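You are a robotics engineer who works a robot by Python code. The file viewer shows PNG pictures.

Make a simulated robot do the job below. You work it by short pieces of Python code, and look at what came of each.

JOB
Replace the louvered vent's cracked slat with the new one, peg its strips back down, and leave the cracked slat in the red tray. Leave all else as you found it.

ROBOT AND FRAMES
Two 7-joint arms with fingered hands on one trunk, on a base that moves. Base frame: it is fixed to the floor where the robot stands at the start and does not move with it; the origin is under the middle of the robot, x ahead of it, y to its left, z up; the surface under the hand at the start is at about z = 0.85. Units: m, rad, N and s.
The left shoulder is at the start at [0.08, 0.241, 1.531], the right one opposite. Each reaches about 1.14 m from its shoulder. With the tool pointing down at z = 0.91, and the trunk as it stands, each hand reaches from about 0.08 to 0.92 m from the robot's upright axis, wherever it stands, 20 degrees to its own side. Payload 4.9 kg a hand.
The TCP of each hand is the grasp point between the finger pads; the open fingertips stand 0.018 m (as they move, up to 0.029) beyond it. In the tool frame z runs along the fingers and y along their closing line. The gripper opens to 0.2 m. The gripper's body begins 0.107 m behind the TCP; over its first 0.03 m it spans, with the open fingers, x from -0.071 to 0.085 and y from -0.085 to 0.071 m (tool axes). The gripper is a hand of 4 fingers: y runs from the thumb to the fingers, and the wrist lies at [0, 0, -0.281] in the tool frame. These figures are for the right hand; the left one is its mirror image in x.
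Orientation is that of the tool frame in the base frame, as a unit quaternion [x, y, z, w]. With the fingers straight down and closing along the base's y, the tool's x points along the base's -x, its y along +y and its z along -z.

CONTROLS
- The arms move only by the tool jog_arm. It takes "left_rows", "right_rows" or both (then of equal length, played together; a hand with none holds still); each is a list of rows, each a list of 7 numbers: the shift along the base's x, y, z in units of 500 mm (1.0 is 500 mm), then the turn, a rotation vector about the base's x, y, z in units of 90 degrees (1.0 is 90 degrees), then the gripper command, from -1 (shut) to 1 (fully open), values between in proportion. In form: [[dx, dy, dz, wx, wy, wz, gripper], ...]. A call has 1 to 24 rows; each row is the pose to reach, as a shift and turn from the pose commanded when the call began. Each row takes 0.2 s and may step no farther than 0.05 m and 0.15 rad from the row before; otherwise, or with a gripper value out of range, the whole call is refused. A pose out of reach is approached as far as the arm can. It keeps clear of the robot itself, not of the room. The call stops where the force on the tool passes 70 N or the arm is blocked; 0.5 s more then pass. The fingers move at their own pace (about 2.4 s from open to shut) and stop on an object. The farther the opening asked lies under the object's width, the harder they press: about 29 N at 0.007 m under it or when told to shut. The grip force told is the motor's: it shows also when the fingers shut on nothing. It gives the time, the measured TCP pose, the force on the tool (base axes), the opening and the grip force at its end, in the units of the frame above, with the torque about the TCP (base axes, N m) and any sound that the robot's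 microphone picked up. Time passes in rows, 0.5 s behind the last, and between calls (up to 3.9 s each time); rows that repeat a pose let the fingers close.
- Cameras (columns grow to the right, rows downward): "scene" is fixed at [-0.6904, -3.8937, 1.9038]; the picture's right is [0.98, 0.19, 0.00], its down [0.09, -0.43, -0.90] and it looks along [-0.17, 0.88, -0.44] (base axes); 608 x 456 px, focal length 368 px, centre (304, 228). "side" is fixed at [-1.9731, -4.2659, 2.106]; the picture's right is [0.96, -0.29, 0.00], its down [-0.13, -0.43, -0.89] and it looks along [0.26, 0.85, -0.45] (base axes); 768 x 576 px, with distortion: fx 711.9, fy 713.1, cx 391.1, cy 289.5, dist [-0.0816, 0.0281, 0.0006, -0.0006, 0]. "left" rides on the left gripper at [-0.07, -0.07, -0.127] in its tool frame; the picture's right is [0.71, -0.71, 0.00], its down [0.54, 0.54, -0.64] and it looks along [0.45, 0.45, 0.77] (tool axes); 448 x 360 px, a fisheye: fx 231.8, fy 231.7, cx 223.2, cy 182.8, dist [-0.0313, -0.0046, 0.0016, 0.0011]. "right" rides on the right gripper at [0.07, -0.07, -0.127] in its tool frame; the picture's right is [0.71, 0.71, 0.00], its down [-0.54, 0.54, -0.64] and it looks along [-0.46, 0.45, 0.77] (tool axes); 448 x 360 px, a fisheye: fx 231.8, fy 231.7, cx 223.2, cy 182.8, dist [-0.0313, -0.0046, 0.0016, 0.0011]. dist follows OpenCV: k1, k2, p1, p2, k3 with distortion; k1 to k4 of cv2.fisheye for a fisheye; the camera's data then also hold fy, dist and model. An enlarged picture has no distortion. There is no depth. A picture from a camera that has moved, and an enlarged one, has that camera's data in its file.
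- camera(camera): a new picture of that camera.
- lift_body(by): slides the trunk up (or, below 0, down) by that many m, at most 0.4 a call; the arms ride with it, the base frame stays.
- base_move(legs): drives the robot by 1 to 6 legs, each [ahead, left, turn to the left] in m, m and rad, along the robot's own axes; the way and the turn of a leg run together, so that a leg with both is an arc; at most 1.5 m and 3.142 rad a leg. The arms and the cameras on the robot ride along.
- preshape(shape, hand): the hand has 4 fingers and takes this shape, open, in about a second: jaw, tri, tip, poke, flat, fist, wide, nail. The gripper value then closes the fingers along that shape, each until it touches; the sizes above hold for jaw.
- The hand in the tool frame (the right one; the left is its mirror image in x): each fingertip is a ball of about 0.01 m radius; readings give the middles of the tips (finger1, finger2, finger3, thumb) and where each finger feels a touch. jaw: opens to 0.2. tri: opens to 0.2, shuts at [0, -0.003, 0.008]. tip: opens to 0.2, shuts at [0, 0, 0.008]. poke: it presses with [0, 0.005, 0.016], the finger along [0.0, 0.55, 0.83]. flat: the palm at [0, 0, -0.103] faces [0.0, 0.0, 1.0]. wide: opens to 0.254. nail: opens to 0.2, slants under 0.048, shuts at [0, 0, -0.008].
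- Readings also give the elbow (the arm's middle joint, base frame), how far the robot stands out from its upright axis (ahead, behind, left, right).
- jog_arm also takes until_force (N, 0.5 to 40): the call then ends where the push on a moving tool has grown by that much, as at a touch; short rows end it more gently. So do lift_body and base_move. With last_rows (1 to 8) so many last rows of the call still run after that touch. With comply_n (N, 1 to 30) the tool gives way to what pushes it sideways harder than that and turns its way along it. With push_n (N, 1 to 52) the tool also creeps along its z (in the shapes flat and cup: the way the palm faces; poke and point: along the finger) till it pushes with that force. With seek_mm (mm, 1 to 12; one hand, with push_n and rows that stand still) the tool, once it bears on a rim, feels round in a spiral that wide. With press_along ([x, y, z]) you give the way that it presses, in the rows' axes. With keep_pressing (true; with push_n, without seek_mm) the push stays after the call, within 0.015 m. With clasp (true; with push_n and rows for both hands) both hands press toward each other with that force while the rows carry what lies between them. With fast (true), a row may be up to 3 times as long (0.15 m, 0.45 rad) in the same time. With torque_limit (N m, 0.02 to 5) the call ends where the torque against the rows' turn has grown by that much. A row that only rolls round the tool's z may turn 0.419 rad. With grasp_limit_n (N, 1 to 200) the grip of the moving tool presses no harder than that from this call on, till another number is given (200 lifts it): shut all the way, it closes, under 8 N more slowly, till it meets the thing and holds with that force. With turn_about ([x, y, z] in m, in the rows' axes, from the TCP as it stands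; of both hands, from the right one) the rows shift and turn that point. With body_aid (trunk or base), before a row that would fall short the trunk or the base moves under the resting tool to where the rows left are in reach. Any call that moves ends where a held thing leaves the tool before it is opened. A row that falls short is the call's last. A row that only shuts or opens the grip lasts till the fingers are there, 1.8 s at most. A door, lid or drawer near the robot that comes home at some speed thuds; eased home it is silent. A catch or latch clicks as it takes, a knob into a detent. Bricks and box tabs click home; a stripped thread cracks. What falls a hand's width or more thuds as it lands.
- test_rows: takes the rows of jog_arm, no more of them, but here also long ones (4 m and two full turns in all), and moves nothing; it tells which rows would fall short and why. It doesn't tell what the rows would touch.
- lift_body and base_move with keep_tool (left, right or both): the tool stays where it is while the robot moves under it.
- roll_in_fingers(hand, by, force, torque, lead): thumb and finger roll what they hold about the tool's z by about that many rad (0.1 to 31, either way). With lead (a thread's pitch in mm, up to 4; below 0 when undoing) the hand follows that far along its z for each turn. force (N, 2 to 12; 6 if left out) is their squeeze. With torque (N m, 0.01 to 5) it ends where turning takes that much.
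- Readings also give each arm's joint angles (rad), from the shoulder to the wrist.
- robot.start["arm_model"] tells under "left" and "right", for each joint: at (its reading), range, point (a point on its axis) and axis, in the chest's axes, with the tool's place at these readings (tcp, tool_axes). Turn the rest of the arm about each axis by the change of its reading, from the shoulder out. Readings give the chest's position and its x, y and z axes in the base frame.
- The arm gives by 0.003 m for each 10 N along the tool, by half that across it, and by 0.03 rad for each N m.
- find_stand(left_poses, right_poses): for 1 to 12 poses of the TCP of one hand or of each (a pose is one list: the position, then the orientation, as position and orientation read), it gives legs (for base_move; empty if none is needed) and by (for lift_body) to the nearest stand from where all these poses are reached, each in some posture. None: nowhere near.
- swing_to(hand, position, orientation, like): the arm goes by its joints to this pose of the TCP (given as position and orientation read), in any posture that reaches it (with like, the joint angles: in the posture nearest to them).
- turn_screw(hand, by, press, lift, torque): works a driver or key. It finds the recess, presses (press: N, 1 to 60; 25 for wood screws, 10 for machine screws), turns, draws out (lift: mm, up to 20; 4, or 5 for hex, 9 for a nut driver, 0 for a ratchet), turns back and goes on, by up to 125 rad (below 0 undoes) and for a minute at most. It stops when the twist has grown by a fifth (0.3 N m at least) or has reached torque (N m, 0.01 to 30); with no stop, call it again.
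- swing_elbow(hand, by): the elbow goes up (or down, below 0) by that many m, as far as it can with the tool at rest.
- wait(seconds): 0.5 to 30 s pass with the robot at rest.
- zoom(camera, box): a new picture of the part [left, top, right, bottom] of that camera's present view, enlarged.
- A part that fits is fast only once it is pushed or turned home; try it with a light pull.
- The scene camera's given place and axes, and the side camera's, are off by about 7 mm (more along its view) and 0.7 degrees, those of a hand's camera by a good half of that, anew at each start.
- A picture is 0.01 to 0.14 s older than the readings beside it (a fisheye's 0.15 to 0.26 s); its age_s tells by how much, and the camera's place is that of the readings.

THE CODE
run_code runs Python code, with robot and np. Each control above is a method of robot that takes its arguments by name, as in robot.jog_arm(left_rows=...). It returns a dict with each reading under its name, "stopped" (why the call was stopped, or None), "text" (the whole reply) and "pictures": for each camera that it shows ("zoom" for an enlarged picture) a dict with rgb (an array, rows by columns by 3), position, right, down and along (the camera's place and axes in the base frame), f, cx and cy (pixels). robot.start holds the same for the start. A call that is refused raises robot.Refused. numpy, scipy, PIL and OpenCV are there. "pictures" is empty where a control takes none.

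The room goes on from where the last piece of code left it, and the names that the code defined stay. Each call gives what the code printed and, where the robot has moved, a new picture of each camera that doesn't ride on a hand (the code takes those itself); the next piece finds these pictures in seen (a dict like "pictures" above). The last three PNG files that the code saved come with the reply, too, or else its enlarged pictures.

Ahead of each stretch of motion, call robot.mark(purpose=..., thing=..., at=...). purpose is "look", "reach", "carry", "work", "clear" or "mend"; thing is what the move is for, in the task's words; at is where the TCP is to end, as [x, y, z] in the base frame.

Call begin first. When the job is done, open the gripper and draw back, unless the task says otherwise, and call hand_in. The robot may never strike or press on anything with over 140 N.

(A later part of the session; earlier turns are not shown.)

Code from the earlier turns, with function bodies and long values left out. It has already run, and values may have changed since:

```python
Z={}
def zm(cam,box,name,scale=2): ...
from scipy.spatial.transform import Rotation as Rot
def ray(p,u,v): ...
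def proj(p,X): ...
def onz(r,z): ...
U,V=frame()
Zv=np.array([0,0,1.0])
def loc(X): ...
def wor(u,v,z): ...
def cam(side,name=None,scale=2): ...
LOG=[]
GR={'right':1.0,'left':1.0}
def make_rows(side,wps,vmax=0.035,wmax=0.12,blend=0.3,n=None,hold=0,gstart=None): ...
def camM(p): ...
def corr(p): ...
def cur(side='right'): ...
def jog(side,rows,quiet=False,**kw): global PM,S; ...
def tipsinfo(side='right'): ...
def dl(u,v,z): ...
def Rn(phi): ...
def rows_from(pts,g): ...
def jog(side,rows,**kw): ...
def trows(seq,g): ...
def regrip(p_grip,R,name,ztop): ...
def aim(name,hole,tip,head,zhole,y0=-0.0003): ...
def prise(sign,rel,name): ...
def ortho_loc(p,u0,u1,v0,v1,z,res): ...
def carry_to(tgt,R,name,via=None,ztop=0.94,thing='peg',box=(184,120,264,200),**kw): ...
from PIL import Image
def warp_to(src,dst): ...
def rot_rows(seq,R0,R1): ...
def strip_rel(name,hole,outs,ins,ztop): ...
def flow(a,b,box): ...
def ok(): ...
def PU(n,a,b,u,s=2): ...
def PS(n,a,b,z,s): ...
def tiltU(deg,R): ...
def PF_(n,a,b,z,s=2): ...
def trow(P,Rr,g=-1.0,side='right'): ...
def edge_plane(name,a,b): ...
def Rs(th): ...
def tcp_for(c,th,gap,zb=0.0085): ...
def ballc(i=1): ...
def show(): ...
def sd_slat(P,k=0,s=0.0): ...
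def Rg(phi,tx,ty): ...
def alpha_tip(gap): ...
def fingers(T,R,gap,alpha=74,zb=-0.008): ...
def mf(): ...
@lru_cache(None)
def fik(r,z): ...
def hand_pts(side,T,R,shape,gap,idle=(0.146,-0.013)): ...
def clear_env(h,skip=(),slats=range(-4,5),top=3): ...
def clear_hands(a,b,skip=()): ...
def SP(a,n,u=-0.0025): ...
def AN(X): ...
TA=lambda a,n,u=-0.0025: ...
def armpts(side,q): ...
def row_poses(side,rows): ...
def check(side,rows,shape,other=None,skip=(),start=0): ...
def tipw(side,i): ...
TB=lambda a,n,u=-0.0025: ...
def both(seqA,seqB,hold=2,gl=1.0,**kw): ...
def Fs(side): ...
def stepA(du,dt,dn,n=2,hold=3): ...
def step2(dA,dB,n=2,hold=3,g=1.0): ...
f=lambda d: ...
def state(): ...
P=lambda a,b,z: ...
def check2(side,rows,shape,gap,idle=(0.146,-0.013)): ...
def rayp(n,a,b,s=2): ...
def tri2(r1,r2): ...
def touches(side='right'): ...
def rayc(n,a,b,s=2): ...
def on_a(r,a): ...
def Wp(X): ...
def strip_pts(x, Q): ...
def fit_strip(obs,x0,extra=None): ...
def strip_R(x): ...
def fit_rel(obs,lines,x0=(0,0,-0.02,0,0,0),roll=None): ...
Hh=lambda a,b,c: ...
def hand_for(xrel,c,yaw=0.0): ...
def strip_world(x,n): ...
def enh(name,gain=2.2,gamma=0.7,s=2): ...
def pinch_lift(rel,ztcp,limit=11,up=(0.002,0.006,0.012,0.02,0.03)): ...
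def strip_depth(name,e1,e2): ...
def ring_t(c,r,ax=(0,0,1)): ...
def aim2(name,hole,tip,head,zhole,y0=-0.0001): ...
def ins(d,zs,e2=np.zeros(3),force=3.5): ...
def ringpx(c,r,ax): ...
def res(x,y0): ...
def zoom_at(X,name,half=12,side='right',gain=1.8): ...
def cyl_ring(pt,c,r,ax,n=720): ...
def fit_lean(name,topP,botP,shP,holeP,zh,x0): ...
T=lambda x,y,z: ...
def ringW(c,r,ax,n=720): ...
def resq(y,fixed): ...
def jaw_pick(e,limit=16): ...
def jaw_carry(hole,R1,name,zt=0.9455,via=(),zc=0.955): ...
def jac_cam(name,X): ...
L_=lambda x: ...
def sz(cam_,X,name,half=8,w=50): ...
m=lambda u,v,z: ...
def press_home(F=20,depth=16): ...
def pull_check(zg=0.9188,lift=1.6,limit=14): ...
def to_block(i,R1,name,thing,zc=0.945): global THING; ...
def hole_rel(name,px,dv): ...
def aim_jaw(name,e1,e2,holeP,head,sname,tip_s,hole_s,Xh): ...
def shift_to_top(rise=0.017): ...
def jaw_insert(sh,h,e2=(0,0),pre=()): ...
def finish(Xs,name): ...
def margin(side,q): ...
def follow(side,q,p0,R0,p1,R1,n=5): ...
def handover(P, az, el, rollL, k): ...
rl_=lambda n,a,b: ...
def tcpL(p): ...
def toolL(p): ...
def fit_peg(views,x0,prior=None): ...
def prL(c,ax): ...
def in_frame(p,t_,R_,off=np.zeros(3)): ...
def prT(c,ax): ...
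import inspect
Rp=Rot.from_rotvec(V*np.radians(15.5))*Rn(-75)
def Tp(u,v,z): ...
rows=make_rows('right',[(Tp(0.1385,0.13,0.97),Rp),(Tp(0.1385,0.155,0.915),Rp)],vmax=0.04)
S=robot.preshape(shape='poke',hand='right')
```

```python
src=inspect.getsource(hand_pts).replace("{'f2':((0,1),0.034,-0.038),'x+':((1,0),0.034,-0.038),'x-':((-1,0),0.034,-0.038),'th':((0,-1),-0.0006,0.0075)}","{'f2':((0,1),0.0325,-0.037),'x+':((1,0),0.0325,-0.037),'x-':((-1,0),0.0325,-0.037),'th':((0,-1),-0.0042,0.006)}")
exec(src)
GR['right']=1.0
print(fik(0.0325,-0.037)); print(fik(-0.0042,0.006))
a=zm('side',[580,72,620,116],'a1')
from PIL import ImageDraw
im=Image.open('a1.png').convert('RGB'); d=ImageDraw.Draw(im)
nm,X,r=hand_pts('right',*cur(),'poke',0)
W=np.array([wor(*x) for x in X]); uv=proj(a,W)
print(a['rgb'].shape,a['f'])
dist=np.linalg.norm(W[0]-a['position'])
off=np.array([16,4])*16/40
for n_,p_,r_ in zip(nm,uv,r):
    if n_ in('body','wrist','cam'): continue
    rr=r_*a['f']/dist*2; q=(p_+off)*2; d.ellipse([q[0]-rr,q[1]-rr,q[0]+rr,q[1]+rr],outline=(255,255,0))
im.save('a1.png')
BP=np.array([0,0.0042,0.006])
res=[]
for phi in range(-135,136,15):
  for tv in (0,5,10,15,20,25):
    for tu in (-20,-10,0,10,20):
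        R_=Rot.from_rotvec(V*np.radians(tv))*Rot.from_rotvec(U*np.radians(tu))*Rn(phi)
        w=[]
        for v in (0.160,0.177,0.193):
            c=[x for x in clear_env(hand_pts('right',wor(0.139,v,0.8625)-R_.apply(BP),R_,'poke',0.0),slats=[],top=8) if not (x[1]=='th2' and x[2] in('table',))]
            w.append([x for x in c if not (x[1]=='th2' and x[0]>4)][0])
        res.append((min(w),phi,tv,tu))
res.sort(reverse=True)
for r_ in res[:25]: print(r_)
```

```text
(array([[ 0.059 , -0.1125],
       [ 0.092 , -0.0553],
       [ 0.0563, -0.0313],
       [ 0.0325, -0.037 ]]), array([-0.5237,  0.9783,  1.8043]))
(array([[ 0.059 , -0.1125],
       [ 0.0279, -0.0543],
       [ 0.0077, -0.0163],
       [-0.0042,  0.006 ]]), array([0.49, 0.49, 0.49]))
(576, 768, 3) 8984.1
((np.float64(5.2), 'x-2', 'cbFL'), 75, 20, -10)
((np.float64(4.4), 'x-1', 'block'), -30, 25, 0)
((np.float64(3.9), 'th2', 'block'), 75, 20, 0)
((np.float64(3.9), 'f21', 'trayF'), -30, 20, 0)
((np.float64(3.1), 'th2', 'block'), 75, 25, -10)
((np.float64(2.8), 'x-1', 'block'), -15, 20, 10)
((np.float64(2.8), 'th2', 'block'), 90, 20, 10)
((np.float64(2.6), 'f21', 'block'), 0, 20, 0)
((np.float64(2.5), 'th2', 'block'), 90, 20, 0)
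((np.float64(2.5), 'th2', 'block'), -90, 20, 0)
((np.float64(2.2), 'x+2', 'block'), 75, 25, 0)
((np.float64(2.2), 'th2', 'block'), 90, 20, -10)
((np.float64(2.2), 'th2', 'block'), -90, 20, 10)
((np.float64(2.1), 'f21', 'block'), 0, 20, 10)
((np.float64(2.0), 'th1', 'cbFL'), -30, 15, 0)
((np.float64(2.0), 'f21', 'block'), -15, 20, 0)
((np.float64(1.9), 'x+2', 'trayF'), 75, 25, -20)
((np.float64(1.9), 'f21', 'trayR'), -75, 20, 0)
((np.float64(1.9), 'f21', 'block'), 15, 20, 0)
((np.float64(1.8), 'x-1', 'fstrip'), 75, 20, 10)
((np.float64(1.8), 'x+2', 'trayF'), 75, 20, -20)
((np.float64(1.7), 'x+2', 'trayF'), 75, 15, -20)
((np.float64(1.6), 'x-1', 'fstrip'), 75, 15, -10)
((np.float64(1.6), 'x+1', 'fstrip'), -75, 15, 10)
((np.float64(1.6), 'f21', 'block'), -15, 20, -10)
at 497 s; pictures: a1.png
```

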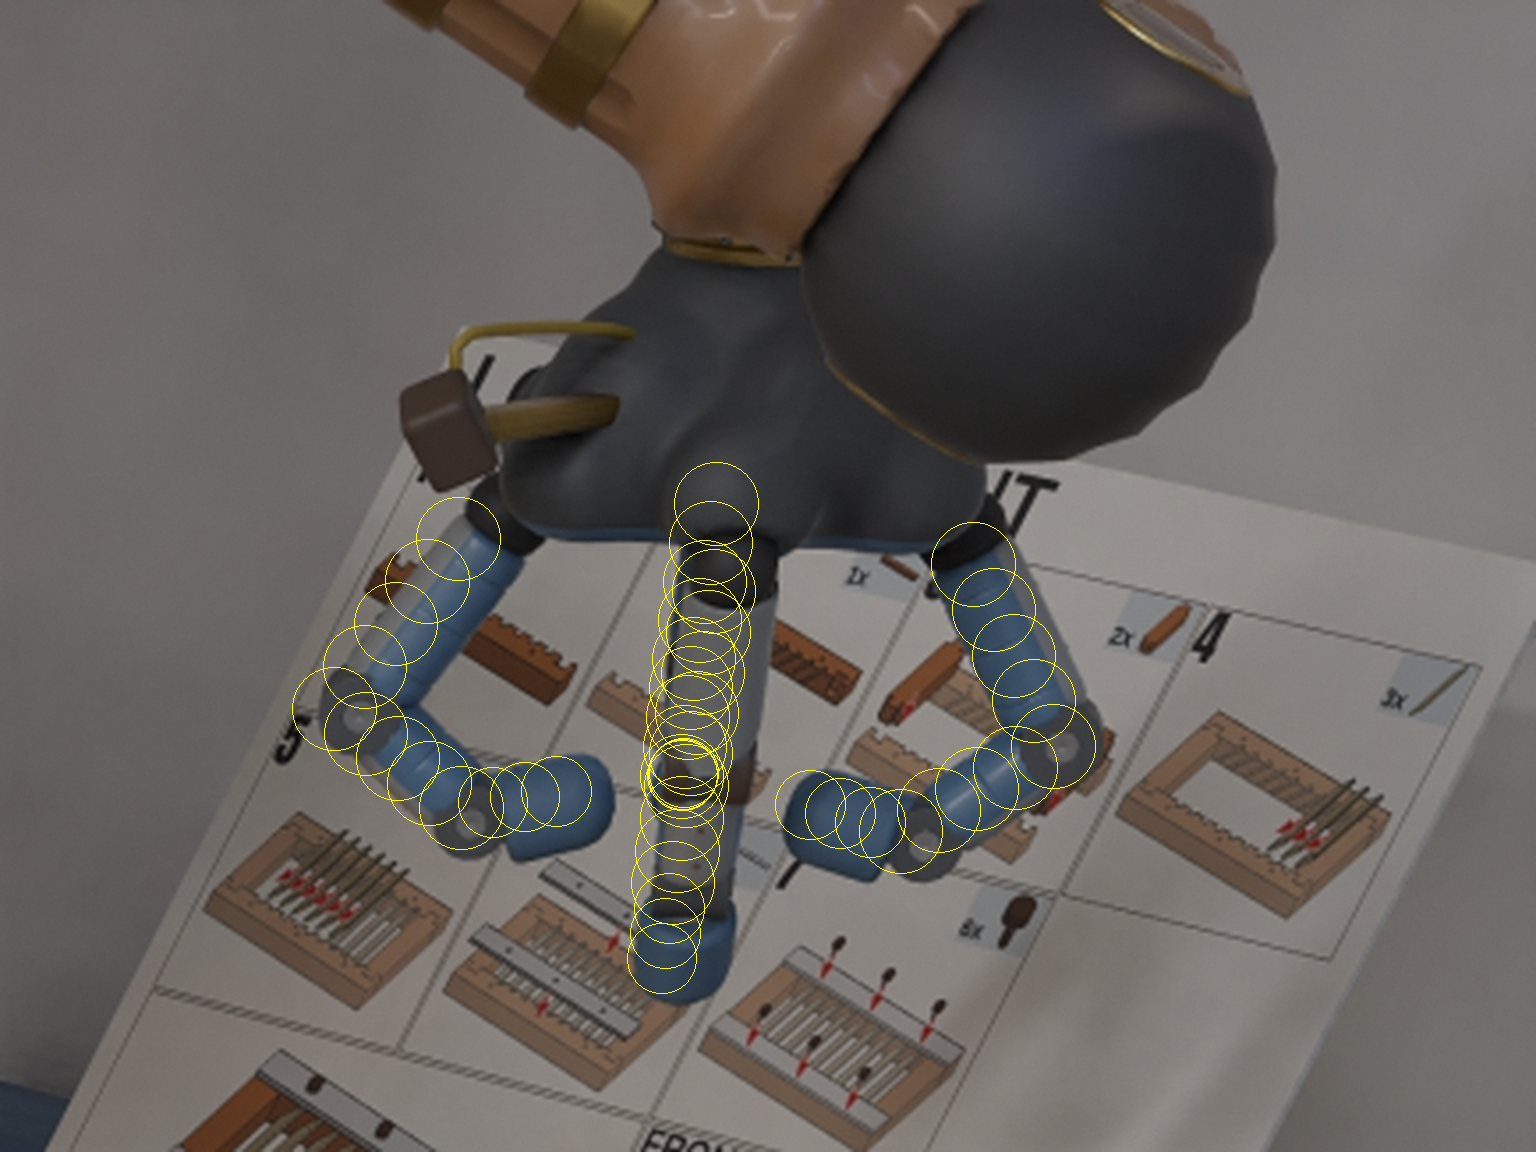

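```python
def worst(R_,u=0.139,z=0.8635,vs=(0.160,0.177,0.193)):
    w=[]
    for v in vs:
        c=[x for x in clear_env(hand_pts('right',wor(u,v,z)-R_.apply(BP),R_,'poke',0.0),slats=[],top=8) if not (x[1]=='th2' and x[2] in('table',))]
        w.append(c[0])
    return min(w)
res=[]
for phi in list(range(-90,-14,5))+list(range(55,96,5)):
  for tv in (14,17,20,23,26):
    for tu in (-15,-10,-5,0,5,10):
        R_=Rot.from_rotvec(V*np.radians(tv))*Rot.from_rotvec(U*np.radians(tu))*Rn(phi)
        res.append((worst(R_,0.138),phi,tv,tu))
res.sort(reverse=True)
for r_ in res[:25]: print(r_)
```

```text
((np.float64(4.2), 'th2', 'plate'), 85, 20, 0)
((np.float64(4.2), 'th2', 'plate'), 80, 20, 5)
((np.float64(4.2), 'th2', 'plate'), 75, 23, -10)
((np.float64(4.2), 'th2', 'plate'), 75, 23, -15)
((np.float64(4.2), 'th2', 'plate'), 75, 20, 0)
((np.float64(4.2), 'th2', 'plate'), 75, 20, -5)
((np.float64(4.2), 'th2', 'plate'), 75, 20, -10)
((np.float64(4.2), 'th2', 'plate'), 75, 20, -15)
((np.float64(4.2), 'th2', 'plate'), 75, 17, -15)
((np.float64(4.2), 'th2', 'plate'), 70, 26, -5)
((np.float64(4.2), 'th2', 'plate'), 70, 26, -10)
((np.float64(4.2), 'th2', 'plate'), 70, 23, 5)
((np.float64(4.2), 'th2', 'plate'), 70, 23, 0)
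((np.float64(4.2), 'th2', 'plate'), 70, 23, -5)
((np.float64(4.2), 'th2', 'plate'), 70, 20, 0)
((np.float64(4.2), 'th2', 'plate'), 70, 20, -5)
((np.float64(4.2), 'th2', 'plate'), 65, 26, 0)
((np.float64(4.2), 'th2', 'plate'), 65, 23, 0)
((np.float64(4.2), 'th2', 'plate'), 65, 20, 0)
((np.float64(4.2), 'th2', 'plate'), -85, 20, 0)
((np.float64(4.2), 'th2', 'block'), 85, 20, 10)
((np.float64(4.2), 'th2', 'block'), 85, 20, 5)
((np.float64(4.2), 'f21', 'block'), -25, 23, -5)
((np.float64(4.1), 'x-1', 'fstrip'), 75, 20, 5)
((np.float64(4.1), 'x-1', 'fstrip'), 75, 17, -10)
at 497 s; pictures: none, as the robot has not moved
```

```python
for phi,tv in ((-85,20),(-83,19),(-80,19),(-88,20)):
    R_=Rot.from_rotvec(V*np.radians(tv))*Rn(phi)
    print(phi,tv)
    for v in (0.160,0.177,0.193):
        print('  ',v,[(float(a),b,c) for a,b,c in clear_env(hand_pts('right',wor(0.1385,v,0.8635)-R_.apply(BP),R_,'poke',0.0),slats=[],top=7) if b!='th2' or c=='cbFL'])
Rp=Rot.from_rotvec(V*np.radians(19.5))*Rn(-84)
def Tp(u,v,z): return wor(u,v,z)-Rp.apply(BP)
tgt=Tp(0.1385,0.158,0.905)
rows=make_rows('right',[(Tp(0.132,0.12,0.965),Rp),(tgt+Zv*0.02,Rp),(tgt+Zv*0.003,Rp)],vmax=0.036); fin=list(rows[-1]); fin[2]-=0.003/0.5; rows+=[fin]*3
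print(min((clear_env(hand_pts('right',p,R,'poke',0))[0] for p,R,g in row_poses('right',rows))))
t_=robot.test_rows(right_rows=rows)['text']; print(len(rows),t_)
if t_.startswith('every'):
    robot.mark(purpose='mend',thing='fallen peg',at=list(tgt))
    jog('right',rows); tipsinfo(); cam('right','a1'); zoom_at(wor(0.1405,0.18,0.858),'a2',half=40)
```

```text
-85 20
   0.16 [(5.4, 'x+1', 'fstrip'), (6.0, 'x+2', 'cbFL'), (6.9, 'x-0', 'sheet'), (11.4, 'x+1', 'fstile')]
   0.177 [(5.4, 'f21', 'trayR'), (6.0, 'x+2', 'cbFL'), (6.9, 'x-0', 'sheet'), (7.9, 'x+1', 'fstrip')]
   0.193 [(6.1, 'x+2', 'cbFL'), (6.4, 'f21', 'trayR'), (6.9, 'x-0', 'sheet'), (8.1, 'th1', 'block'), (17.8, 'f21', 'trayF')]
-83 19
   0.16 [(4.7, 'x+1', 'fstrip'), (5.5, 'x+2', 'cbFL'), (8.6, 'x-0', 'sheet'), (10.7, 'x+1', 'fstile')]
   0.177 [(5.1, 'f21', 'trayR'), (5.5, 'x+2', 'cbFL'), (8.4, 'x+1', 'fstrip'), (8.6, 'x-0', 'sheet')]
   0.193 [(5.8, 'x+2', 'cbFL'), (6.0, 'f21', 'trayR'), (7.6, 'x-1', 'block'), (8.6, 'x-0', 'sheet'), (16.7, 'f21', 'trayF')]
-80 19
   0.16 [(4.6, 'x+1', 'fstrip'), (5.5, 'x+2', 'cbFL'), (9.6, 'x-0', 'sheet'), (10.6, 'x+1', 'fstile')]
   0.177 [(4.4, 'f21', 'trayR'), (5.5, 'x+2', 'cbFL'), (9.6, 'x-0', 'sheet'), (10.1, 'x+1', 'fstrip')]
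   0.193 [(5.1, 'f21', 'trayR'), (6.1, 'x-1', 'block'), (6.2, 'x+2', 'cbFL'), (9.6, 'x-0', 'sheet'), (14.1, 'f21', 'trayF')]
-88 20
   0.16 [(5.4, 'x+1', 'fstrip'), (6.0, 'x+2', 'cbFL'), (6.4, 'x-0', 'sheet'), (11.4, 'x+1', 'fstile')]
   0.177 [(6.0, 'x+2', 'cbFL'), (6.3, 'f21', 'trayR'), (6.4, 'x-0', 'sheet'), (6.7, 'x+1', 'fstrip')]
   0.193 [(6.0, 'x+2', 'cbFL'), (6.4, 'x-0', 'sheet'), (7.3, 'f21', 'trayR'), (7.6, 'th1', 'block'), (16.6, 'x+1', 'fstrip')]
(np.float64(10.3), 'th2', 'cbFL')
14 every row is in reach
right fingertips at the last pose, as now bent (base frame): [[0.777, 0.221, 0.956], [0.803, 0.257, 0.944], [0.839, 0.228, 0.934], [0.793, 0.225, 0.904]]
t 500.2 | stop None | cmd [0.1401 0.1538 0.9108] read [0.1393 0.1527 0.9102] avg [0.1394 0.1524 0.9099] zax [-0.334 -0.   ] yaw -5.68 F [ 0.3 -0.7  0.5] gap 0.0002 gf 0.0
  tips [[0.0342, -0.0005, -0.0381], [0.0009, 0.0339, -0.0377], [-0.0346, 0.0003, -0.039], [-0.0002, -0.0009, 0.0081]] {'left_mean force': [-0.06, -0.08, 0.34], 'right_mean force': [0.04, -0.12, -0.19]}
at 500 s; pictures: scene, side, a1.png, a2.png
```

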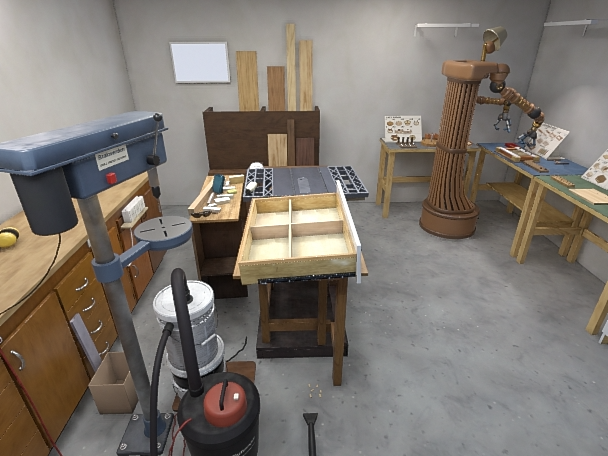

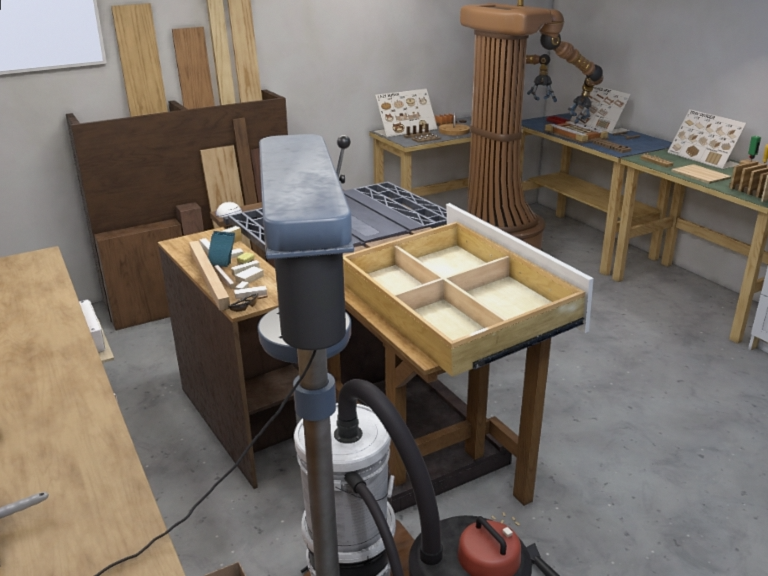

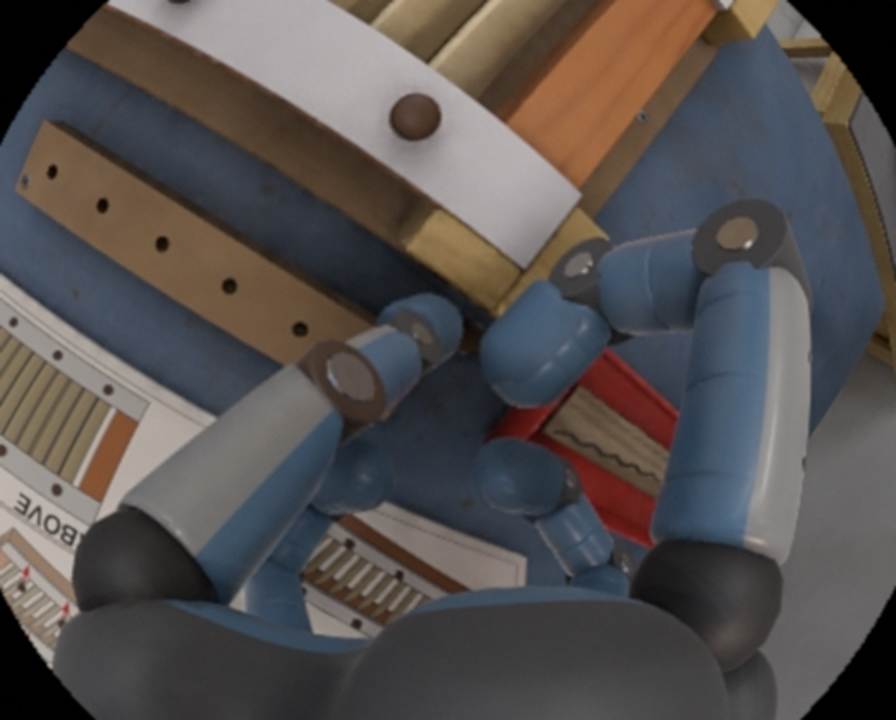

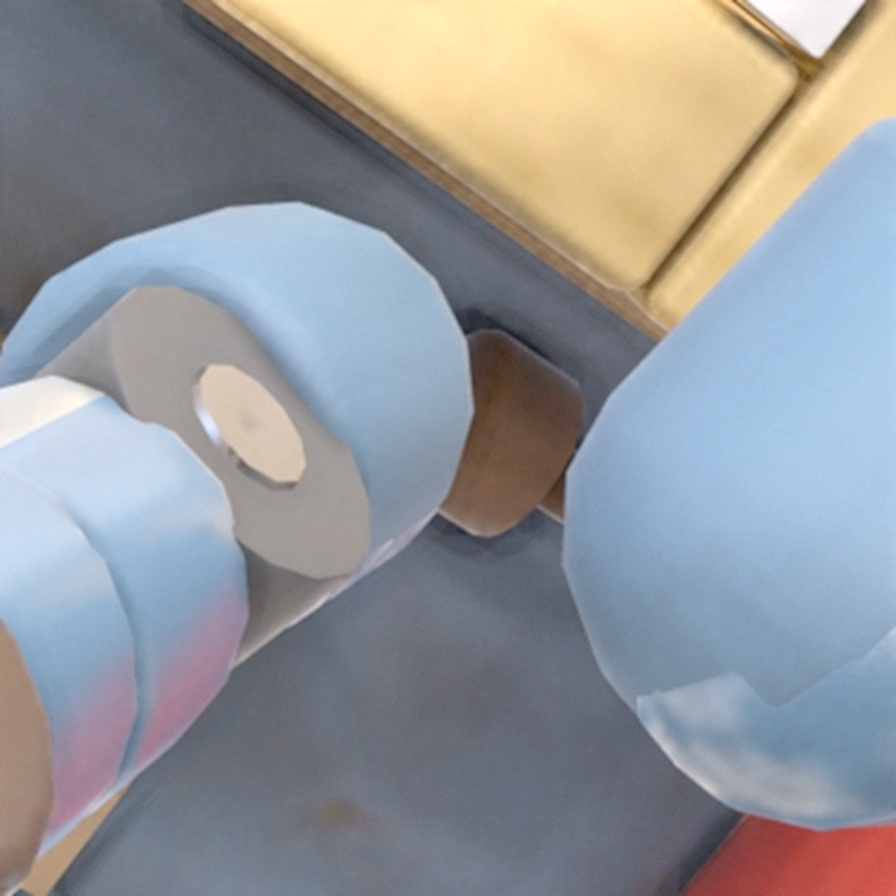

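```python
exec(src.replace("-0.0042,0.006","0.0008,0.008").replace("0.0325,-0.037","0.034,-0.038"))
BP=np.array([0,-0.0008,0.008])
def Lz(name,x,y,z): return loc(onz(ray(corr(Z[name]),(x+0.5)/2-0.5,(y+0.5)/2-0.5),z))
for q in ((580,402),(487,535),(487,330)): print(q,Lz('a2',*q,0.858))
print('plate edge',Lz('a2',185,0,0.8625),Lz('a2',655,340,0.8625))
print('corner block',Lz('a2',640,285,0.8995),Lz('a2',220,0,0.8995))
print('block edge',Lz('a1',55,122,0.8695),Lz('a1',370,318,0.8695))
print('holes',[Lz('a1',*q,0.8695) for q in ((52,171),(102,205),(162,243),(230,285),(300,329))])
print('peg fL',Lz('a1',415,116,0.9096))
print('ball',loc(PM+cur()[1].apply(BP)))
for v in (0.158,0.177,0.193):
    print('  ',v,[(float(a),b,c) for a,b,c in clear_env(hand_pts('right',Tp(0.1385,v,0.8625),Rp,'poke',0.0),slats=[],top=7)])
```

```text
(580, 402) [0.1304 0.1871 0.858 ]
(487, 535) [0.1447 0.1879 0.858 ]
(487, 330) [0.1299 0.176  0.858 ]
plate edge [0.1218 0.1376 0.8625] [0.1219 0.1869 0.8625]
corner block [0.1166 0.1654 0.8995] [0.1177 0.1308 0.8995]
block edge [ 0.1519 -0.0415  0.8695] [0.1516 0.1363 0.8695]
holes [array([ 0.1713, -0.0297,  0.8695]), array([0.1716, 0.006 , 0.8695]), array([0.1713, 0.0419, 0.8695]), array([0.1711, 0.078 , 0.8695]), array([0.1717, 0.1137, 0.8695])]
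peg fL [0.0804 0.0996 0.9096]
ball [0.1367 0.1516 0.9024]
   0.158 [(2.5, 'th2', 'table'), (3.8, 'th2', 'block'), (4.7, 'th2', 'plate'), (5.7, 'x-0', 'sheet'), (6.9, 'x+1', 'fstrip'), (7.9, 'x+2', 'cbFL'), (12.4, 'f21', 'trayR')]
   0.177 [(2.5, 'th2', 'table'), (3.8, 'th2', 'block'), (4.7, 'th2', 'plate'), (5.7, 'x-0', 'sheet'), (6.2, 'f21', 'trayR'), (7.9, 'x+2', 'cbFL'), (12.7, 'x+1', 'fstrip')]
   0.193 [(2.5, 'th2', 'table'), (4.7, 'th2', 'plate'), (5.7, 'x-0', 'sheet'), (8.1, 'th1', 'block'), (9.3, 'x+2', 'cbFL'), (10.5, 'f21', 'trayR'), (16.8, 'f21', 'trayF')]
at 500 s; pictures: none, as the robot has not moved
```

```python
b0=loc(PM+cur()[1].apply(BP))
def rel(u,v,z): return dl(u-b0[0],v-b0[1],z-b0[2])
pts=[rel(0.137,0.154,0.892),rel(0.1372,0.157,0.878),rel(0.1372,0.159,0.868),rel(0.1372,0.162,0.8635),rel(0.1372,0.167,0.8625),rel(0.1372,0.173,0.8625),rel(0.1372,0.180,0.8625),rel(0.1372,0.187,0.8625),rel(0.1372,0.192,0.8625),rel(0.1372,0.194,0.8625)]
robot.mark(purpose='mend',thing='fallen peg',at=list(cur()[0]+pts[-1]))
jog('right',rows_from(pts,1.0),until_force=3.5); tipsinfo(); touches()
cam('right','a1'); zoom_at(wor(0.1375,0.205,0.858),'a2',half=40)
```

```text
t 502.9 | stop stopped in row 6 (right hand): the force on the tool changed by as much as was asked; the commanded pose now lies on the row's line, as far along as the tool got | cmd [0.1402 0.1954 0.8704] read [0.1407 0.1664 0.8694] avg [0.1398 0.1663 0.87  ] zax [-0.335 -0.   ] yaw -5.56 F [-0.1 -0.2  0. ] gap 0.0002 gf 0.1
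  tips [[0.0342, -0.0005, -0.0381], [0.0009, 0.0339, -0.0377], [-0.0346, 0.0003, -0.039], [-0.0002, -0.0009, 0.0081]] {'right_touch': [None, None, None, [-0.0051, -0.001, 0.0208]]}
  touch [None, None, None, [0.1384, 0.1649, 0.8481]]
at 503 s; pictures: scene, side, a1.png, a2.png
```

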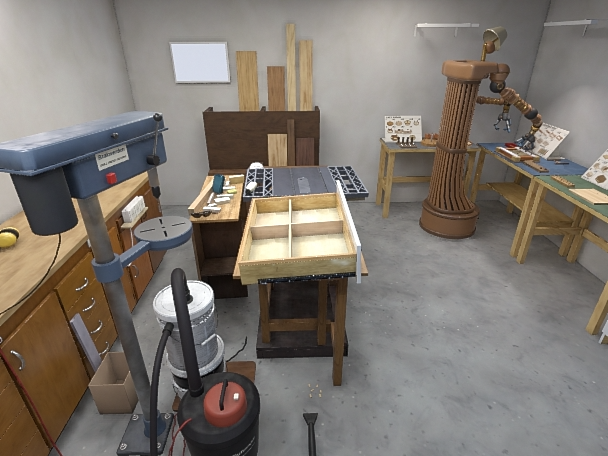

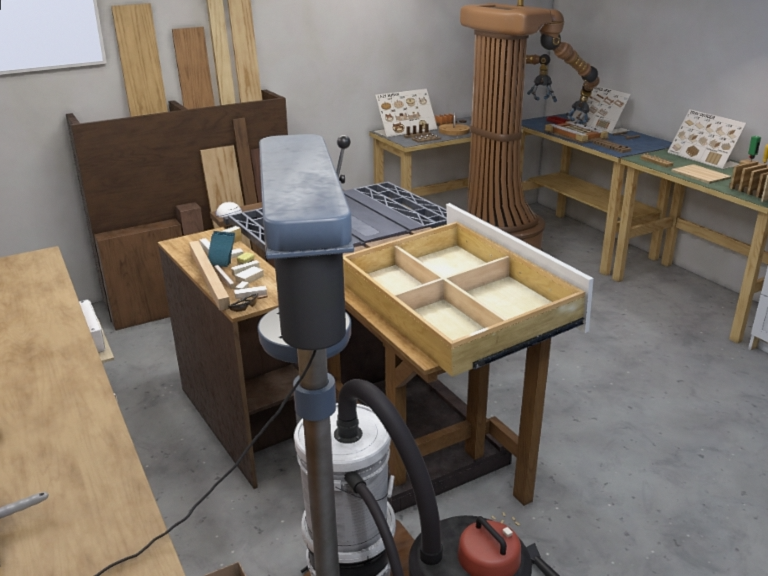

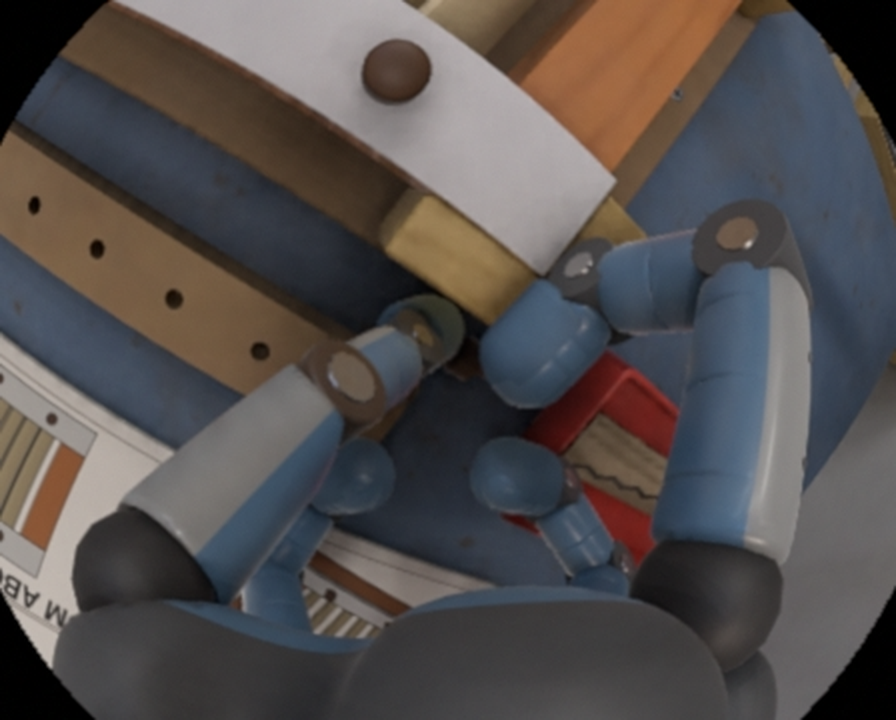

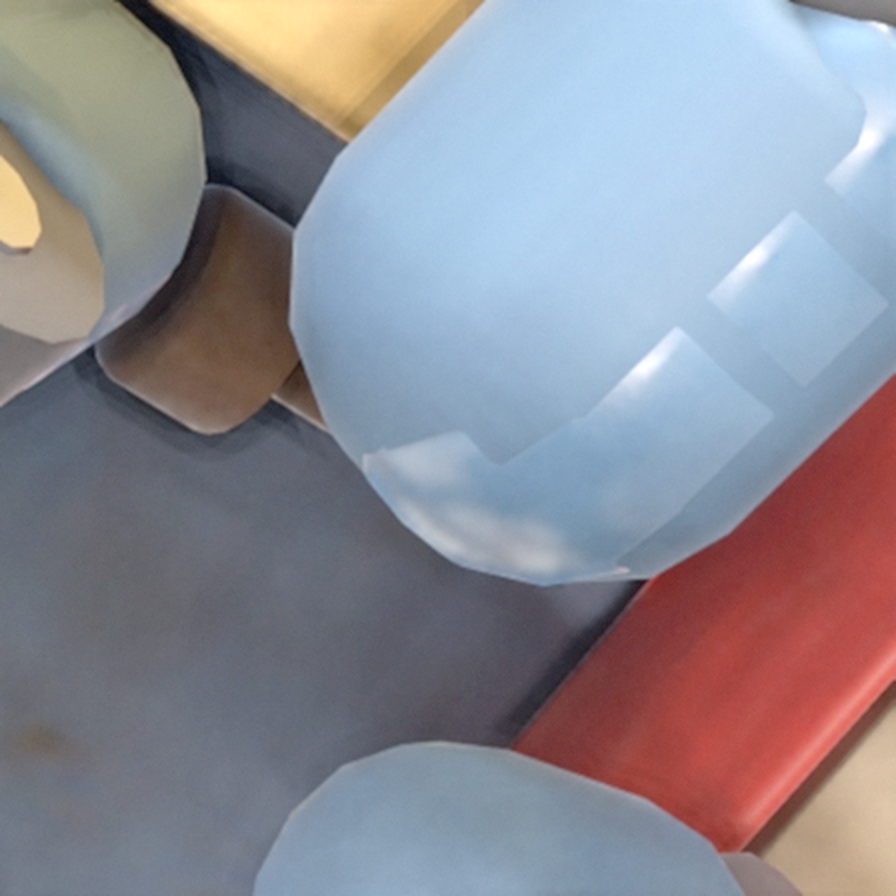

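```python
for q in ((215,185),(100,360),(215,433)): print(q,Lz('a2',*q,0.858))
b0=loc(PM+cur()[1].apply(BP)); print(b0)
pts=[m(0,1.5,1.5),m(0,6,1.7),m(0,12,1.7),m(0,19,1.7),m(0,25,1.7),m(0,28,1.7)]
jog('right',rows_from(pts,1.0),until_force=3.5); tipsinfo(); touches()
cam('right','a1'); zoom_at(wor(0.1375,0.21,0.858),'a2',half=40)
```

```text
(215, 185) [0.1301 0.1779 0.858 ]
(100, 360) [0.1452 0.1791 0.858 ]
(215, 433) [0.1453 0.1901 0.858 ]
[0.1371 0.1655 0.8625]
t 504.8 | stop None | cmd [0.1398 0.1943 0.8717] read [0.1404 0.1939 0.8704] avg [0.1405 0.1946 0.8705] zax [-0.334 -0.002] yaw -5.66 F [-0.4  0.3  0. ] gap 0.0002 gf 0.0
  tips [[0.0342, -0.0005, -0.0381], [0.0009, 0.0339, -0.0377], [-0.0346, 0.0003, -0.039], [-0.0002, -0.0009, 0.0081]] {}
  touch []
at 505 s; pictures: scene, side, a1.png, a2.png
```

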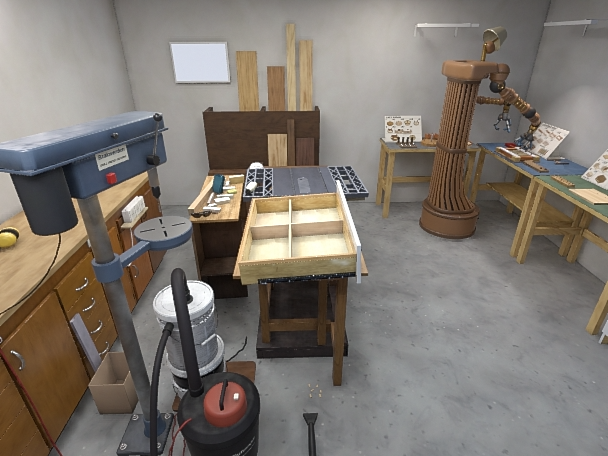

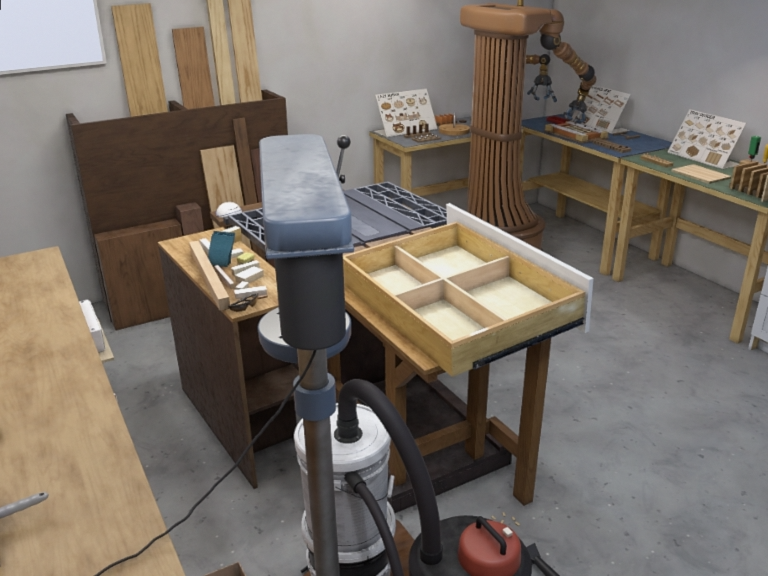

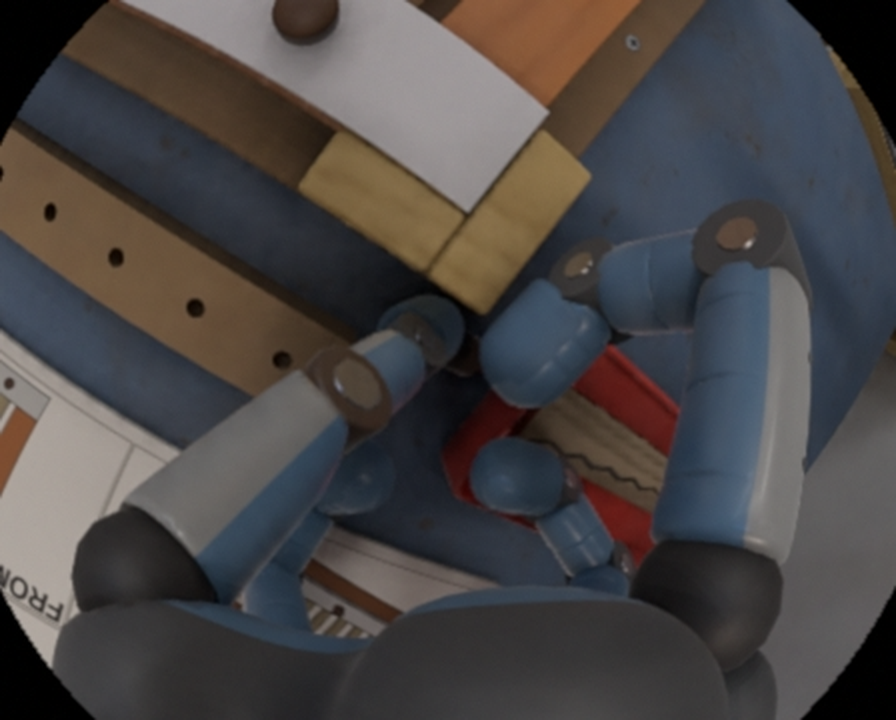

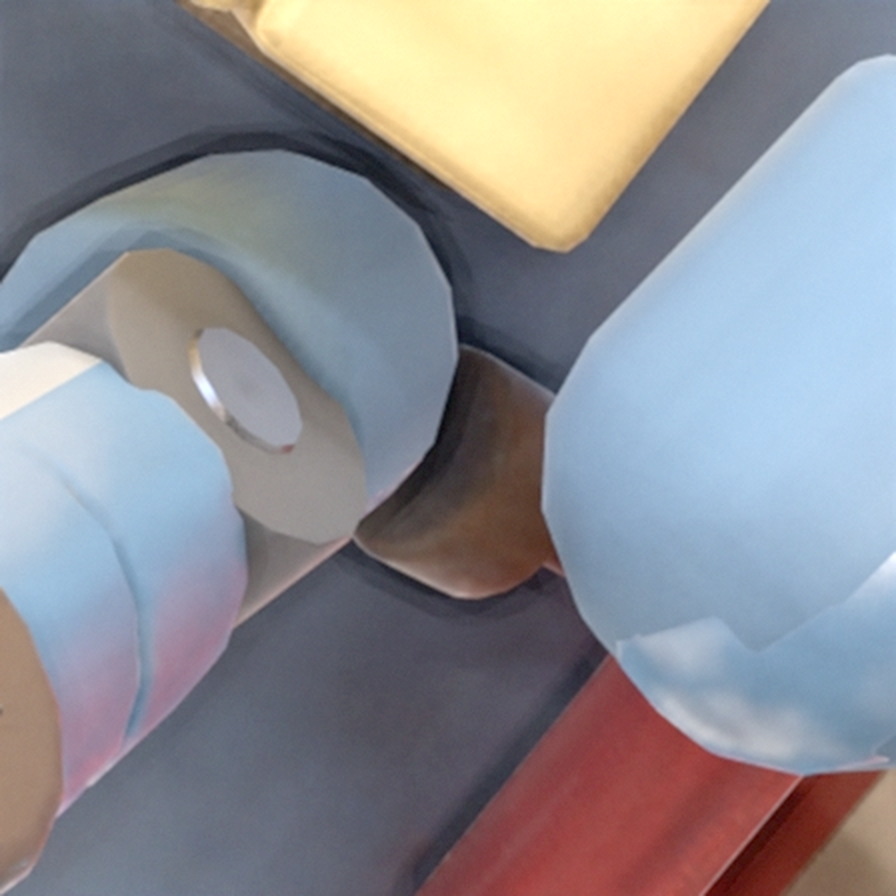

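```python
for q in ((465,347),(357,540),(465,598)): print(q,Lz('a2',*q,0.858))
print('tray foot',Lz('a2',415,896,0.85),Lz('a2',612,655,0.85))
print('corner',Lz('a2',560,252,0.8995))
hl=hand_pts('left',*cur('left'),'nail',0.046)
for z in (0.96,0.97,0.98):
    for g in (0.2,0.1,0.026):
        h=hand_pts('right',wor(0.1375,0.205,z),Rn(0),'nail',g); print(z,g,clear_env(h,top=2),clear_hands(h,hl))
for z in (0.853,0.856):
  for phi in (-6,-3,0,3,6):
    h=hand_pts('right',wor(0.1375,0.210,z),Rn(phi),'nail',0.024); print(z,phi,[(float(a),b,c) for a,b,c in clear_env(h,top=7)],clear_hands(h,hl))
```

```text
(465, 347) [0.1309 0.2064 0.858 ]
(357, 540) [0.1465 0.2088 0.858 ]
(465, 598) [0.1459 0.2184 0.858 ]
tray foot [0.1707 0.2355 0.85  ] [0.1455 0.2357 0.85  ]
corner [0.1182 0.189  0.8995]
0.96 0.2 [(np.float64(33.9), 'f22', 'sheet'), (np.float64(58.4), 'th2', 'lrail')] (np.float64(24.5), 'cam', 'x-1')
0.96 0.1 [(np.float64(44.6), 'th2', 'cbFL'), (np.float64(53.4), 'th2', 'fstrip')] (np.float64(24.5), 'cam', 'x-1')
0.96 0.026 [(np.float64(60.1), 'th2', 'cbFL'), (np.float64(68.7), 'th2', 'fstrip')] (np.float64(24.5), 'cam', 'x-1')
0.97 0.2 [(np.float64(38.3), 'f22', 'sheet'), (np.float64(66.5), 'th2', 'cbFL')] (np.float64(26.0), 'cam', 'x-0')
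0.97 0.1 [(np.float64(54.3), 'th2', 'cbFL'), (np.float64(61.8), 'th2', 'fstrip')] (np.float64(26.0), 'cam', 'x-0')
0.97 0.026 [(np.float64(69.9), 'th2', 'cbFL'), (np.float64(77.4), 'th2', 'fstrip')] (np.float64(26.0), 'cam', 'x-0')
0.98 0.2 [(np.float64(42.6), 'f22', 'sheet'), (np.float64(74.9), 'th2', 'cbFL')] (np.float64(27.8), 'cam', 'x-0')
0.98 0.1 [(np.float64(64.0), 'th2', 'cbFL'), (np.float64(70.5), 'th2', 'fstrip')] (np.float64(27.8), 'cam', 'x-0')
0.98 0.026 [(np.float64(79.8), 'th2', 'cbFL'), (np.float64(86.4), 'th2', 'fstrip')] (np.float64(27.8), 'cam', 'x-0')
0.853 -6 [(-8.3, 'x-2', 'block'), (-3.0, 'x+2', 'trayB'), (-0.7, 'th1', 'plate'), (1.0, 'f22', 'table'), (1.0, 'th1', 'cbFL'), (5.4, 'f21', 'trayF'), (5.6, 'f21', 'trayR')] (np.float64(44.9), 'cam', 'x-2')
0.853 -3 [(-3.0, 'x+2', 'trayB'), (-0.6, 'x-2', 'block'), (1.0, 'f22', 'table'), (1.3, 'th1', 'plate'), (4.5, 'th1', 'cbFL'), (8.1, 'f21', 'trayF'), (8.1, 'f21', 'trayR')] (np.float64(48.2), 'cam', 'x-2')
0.853 0 [(-3.0, 'x+2', 'trayB'), (1.0, 'f22', 'table'), (3.4, 'th1', 'plate'), (7.0, 'x-2', 'block'), (8.0, 'th1', 'cbFL'), (10.5, 'f21', 'trayF'), (10.5, 'f21', 'trayR')] (np.float64(51.7), 'cam', 'x-2')
0.853 3 [(-3.0, 'x+2', 'trayB'), (-3.0, 'x-2', 'plate'), (1.0, 'f22', 'table'), (9.2, 'th1', 'trayN'), (9.9, 'th1', 'trayR'), (10.4, 'th1', 'cbFL'), (12.9, 'f21', 'trayF')] (np.float64(55.5), 'cam', 'x-2')
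0.853 6 [(-6.5, 'x-2', 'plate'), (-3.0, 'x+2', 'trayB'), (1.0, 'f22', 'table'), (6.9, 'th1', 'trayN'), (7.7, 'th1', 'trayR'), (12.3, 'th2', 'cbFL'), (13.5, 'x-1', 'fstile')] (np.float64(55.1), 'body', 'x-2')
0.856 -6 [(-8.3, 'x-2', 'block'), (0.0, 'x+2', 'trayB'), (1.0, 'th1', 'cbFL'), (1.2, 'th1', 'plate'), (4.0, 'f22', 'table'), (5.4, 'f21', 'trayF'), (5.6, 'f21', 'trayR')] (np.float64(42.8), 'cam', 'x-2')
0.856 -3 [(-0.6, 'x-2', 'block'), (0.0, 'x+2', 'trayB'), (2.9, 'th2', 'plate'), (4.0, 'f22', 'table'), (4.5, 'th1', 'cbFL'), (8.1, 'f21', 'trayF'), (8.1, 'f21', 'trayR')] (np.float64(46.1), 'cam', 'x-2')
0.856 0 [(0.0, 'x+2', 'trayB'), (4.0, 'f22', 'table'), (4.1, 'th2', 'plate'), (7.0, 'x-2', 'block'), (8.0, 'th1', 'cbFL'), (10.5, 'f21', 'trayF'), (10.5, 'f21', 'trayR')] (np.float64(49.8), 'cam', 'x-2')
0.856 3 [(-1.1, 'x-2', 'plate'), (0.0, 'x+2', 'trayB'), (4.0, 'f22', 'table'), (9.2, 'th1', 'trayN'), (9.9, 'th1', 'trayR'), (10.4, 'th1', 'cbFL'), (12.9, 'f21', 'trayF')] (np.float64(53.6), 'cam', 'x-2')
0.856 6 [(-3.5, 'x-2', 'plate'), (0.0, 'x+2', 'trayB'), (4.0, 'f22', 'table'), (6.9, 'th1', 'trayN'), (7.7, 'th1', 'trayR'), (12.3, 'th2', 'cbFL'), (13.5, 'x-1', 'fstile')] (np.float64(53.8), 'body', 'x-2')
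at 505 s; pictures: none, as the robot has not moved
```

```python
p,R=cur()
tgt=wor(0.1385,0.2115,0.965)
rows=make_rows('right',[(p+m(0,-3,10),R),(p+m(2,-3,55),R),(tgt,Rn(0))],vmax=0.03,wmax=0.13)
print(min((clear_env(hand_pts('right',p_,R_,'poke',0),skip=('th2',))[0] for p_,R_,g in row_poses('right',rows))),min(clear_hands(hand_pts('right',p_,R_,'poke',0),hl) for p_,R_,g in row_poses('right',rows)))
t_=robot.test_rows(right_rows=rows)['text']; print(len(rows),t_)
if t_.startswith('every'):
    robot.mark(purpose='mend',thing='fallen peg',at=list(tgt))
    jog('right',rows)
    if ok():
        S=robot.preshape(shape='nail',hand='right'); LOG.append(S); GR['right']=1.0; tipsinfo()
        cam('right','a1'); zoom_at(wor(0.1385,0.215,0.858),'a2',half=24)
# timing of the idle fingers' curl in earlier nail grips
k=0
for i,l in enumerate(LOG[:-1]):
    if l.get('right_shape')=='nail' and l['right_finger_force']>3 and LOG[i-1]['right_finger_force']<1 and k<8:
        k+=1; print([(x['t'],x['right_finger_force'],x['right_fingertips'][0]) for x in LOG[i-1:i+3]])
```

```text
(np.float64(12.0), 'x-0', 'sheet') (np.float64(24.0), 'cam', 'x-1')
15 every row is in reach
right fingertips at the last pose, as now bent (base frame): [[0.774, 0.312, 1.003], [0.814, 0.286, 1.004], [0.789, 0.246, 1.005], [0.781, 0.279, 0.958]]
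t 508.5 | stop None | cmd [0.1385 0.2115 0.965 ] read [0.1375 0.2126 0.9652] avg [0.1369 0.2121 0.9653] zax [-0.002 -0.004] yaw -89.93 F [ 0.6 -0.8  0.2] gap 0.0002 gf 0.1
  tips [[0.1423, -0.0003, -0.01], [0.0007, 0.1064, 0.0094], [-0.1403, -0.0004, -0.0087], [0.0001, -0.1083, 0.0088]] {}
[(22.0, 0.1, [0.146, -0.0004, -0.0133]), (23.3, 5.8, [0.1388, -0.0007, -0.0066]), (24.4, 11.7, [0.1279, -0.0004, 0.0006]), (25.5, 12.2, [0.1247, 0.0003, 0.0021])]
[(42.4, 0.1, [0.1458, 0.0, -0.0125]), (43.5, 18.1, [0.1389, -0.0002, -0.0075]), (44.4, 17.9, [0.1182, 0.0002, 0.0054]), (45.3, 17.7, [0.1162, -0.0007, 0.007])]
[(61.3, 0.1, [0.1451, 0.0001, -0.0127]), (62.6, 17.9, [0.1391, 0.0008, -0.0083]), (65.1, 15.5, [0.1392, -0.0003, -0.0069]), (66.5, 18.2, [0.1253, 0.0005, 0.0018])]
[(70.5, 0.0, [0.1431, 0.0003, -0.0111]), (71.9, 14.0, [0.1391, 0.0008, -0.0056]), (74.4, 6.5, [0.1309, 0.0, -0.0004]), (76.4, 6.3, [0.1288, -0.0004, -0.0001])]
[(83.2, 0.1, [0.145, 0.0, -0.0123]), (84.7, 18.0, [0.1288, -0.0004, 0.0]), (86.2, 17.9, [0.1179, 0.0, 0.0058]), (86.9, 18.1, [0.1161, 0.0001, 0.0069])]
[(88.6, 0.1, [0.1401, 0.0002, -0.0084]), (90.7, 15.9, [0.1228, -0.0005, 0.0027]), (92.0, 15.7, [0.1158, 0.0001, 0.0073]), (93.0, 22.3, [0.1158, 0.0001, 0.0073])]
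[(94.4, 0.0, [0.1441, -0.0002, -0.0122]), (96.3, 11.2, [0.1196, 0.0, 0.0047]), (97.9, 12.4, [0.1154, -0.0002, 0.0064]), (100.0, 11.8, [0.1154, -0.0002, 0.0064])]
[(109.5, 0.0, [0.1466, -0.0004, -0.0128]), (110.6, 28.1, [0.1402, -0.0001, -0.0087]), (111.7, 28.0, [0.125, -0.0004, 0.0025]), (112.6, 27.9, [0.1191, 0.0005, 0.0042])]
at 510 s; pictures: scene, side, a1.png, a2.png
```

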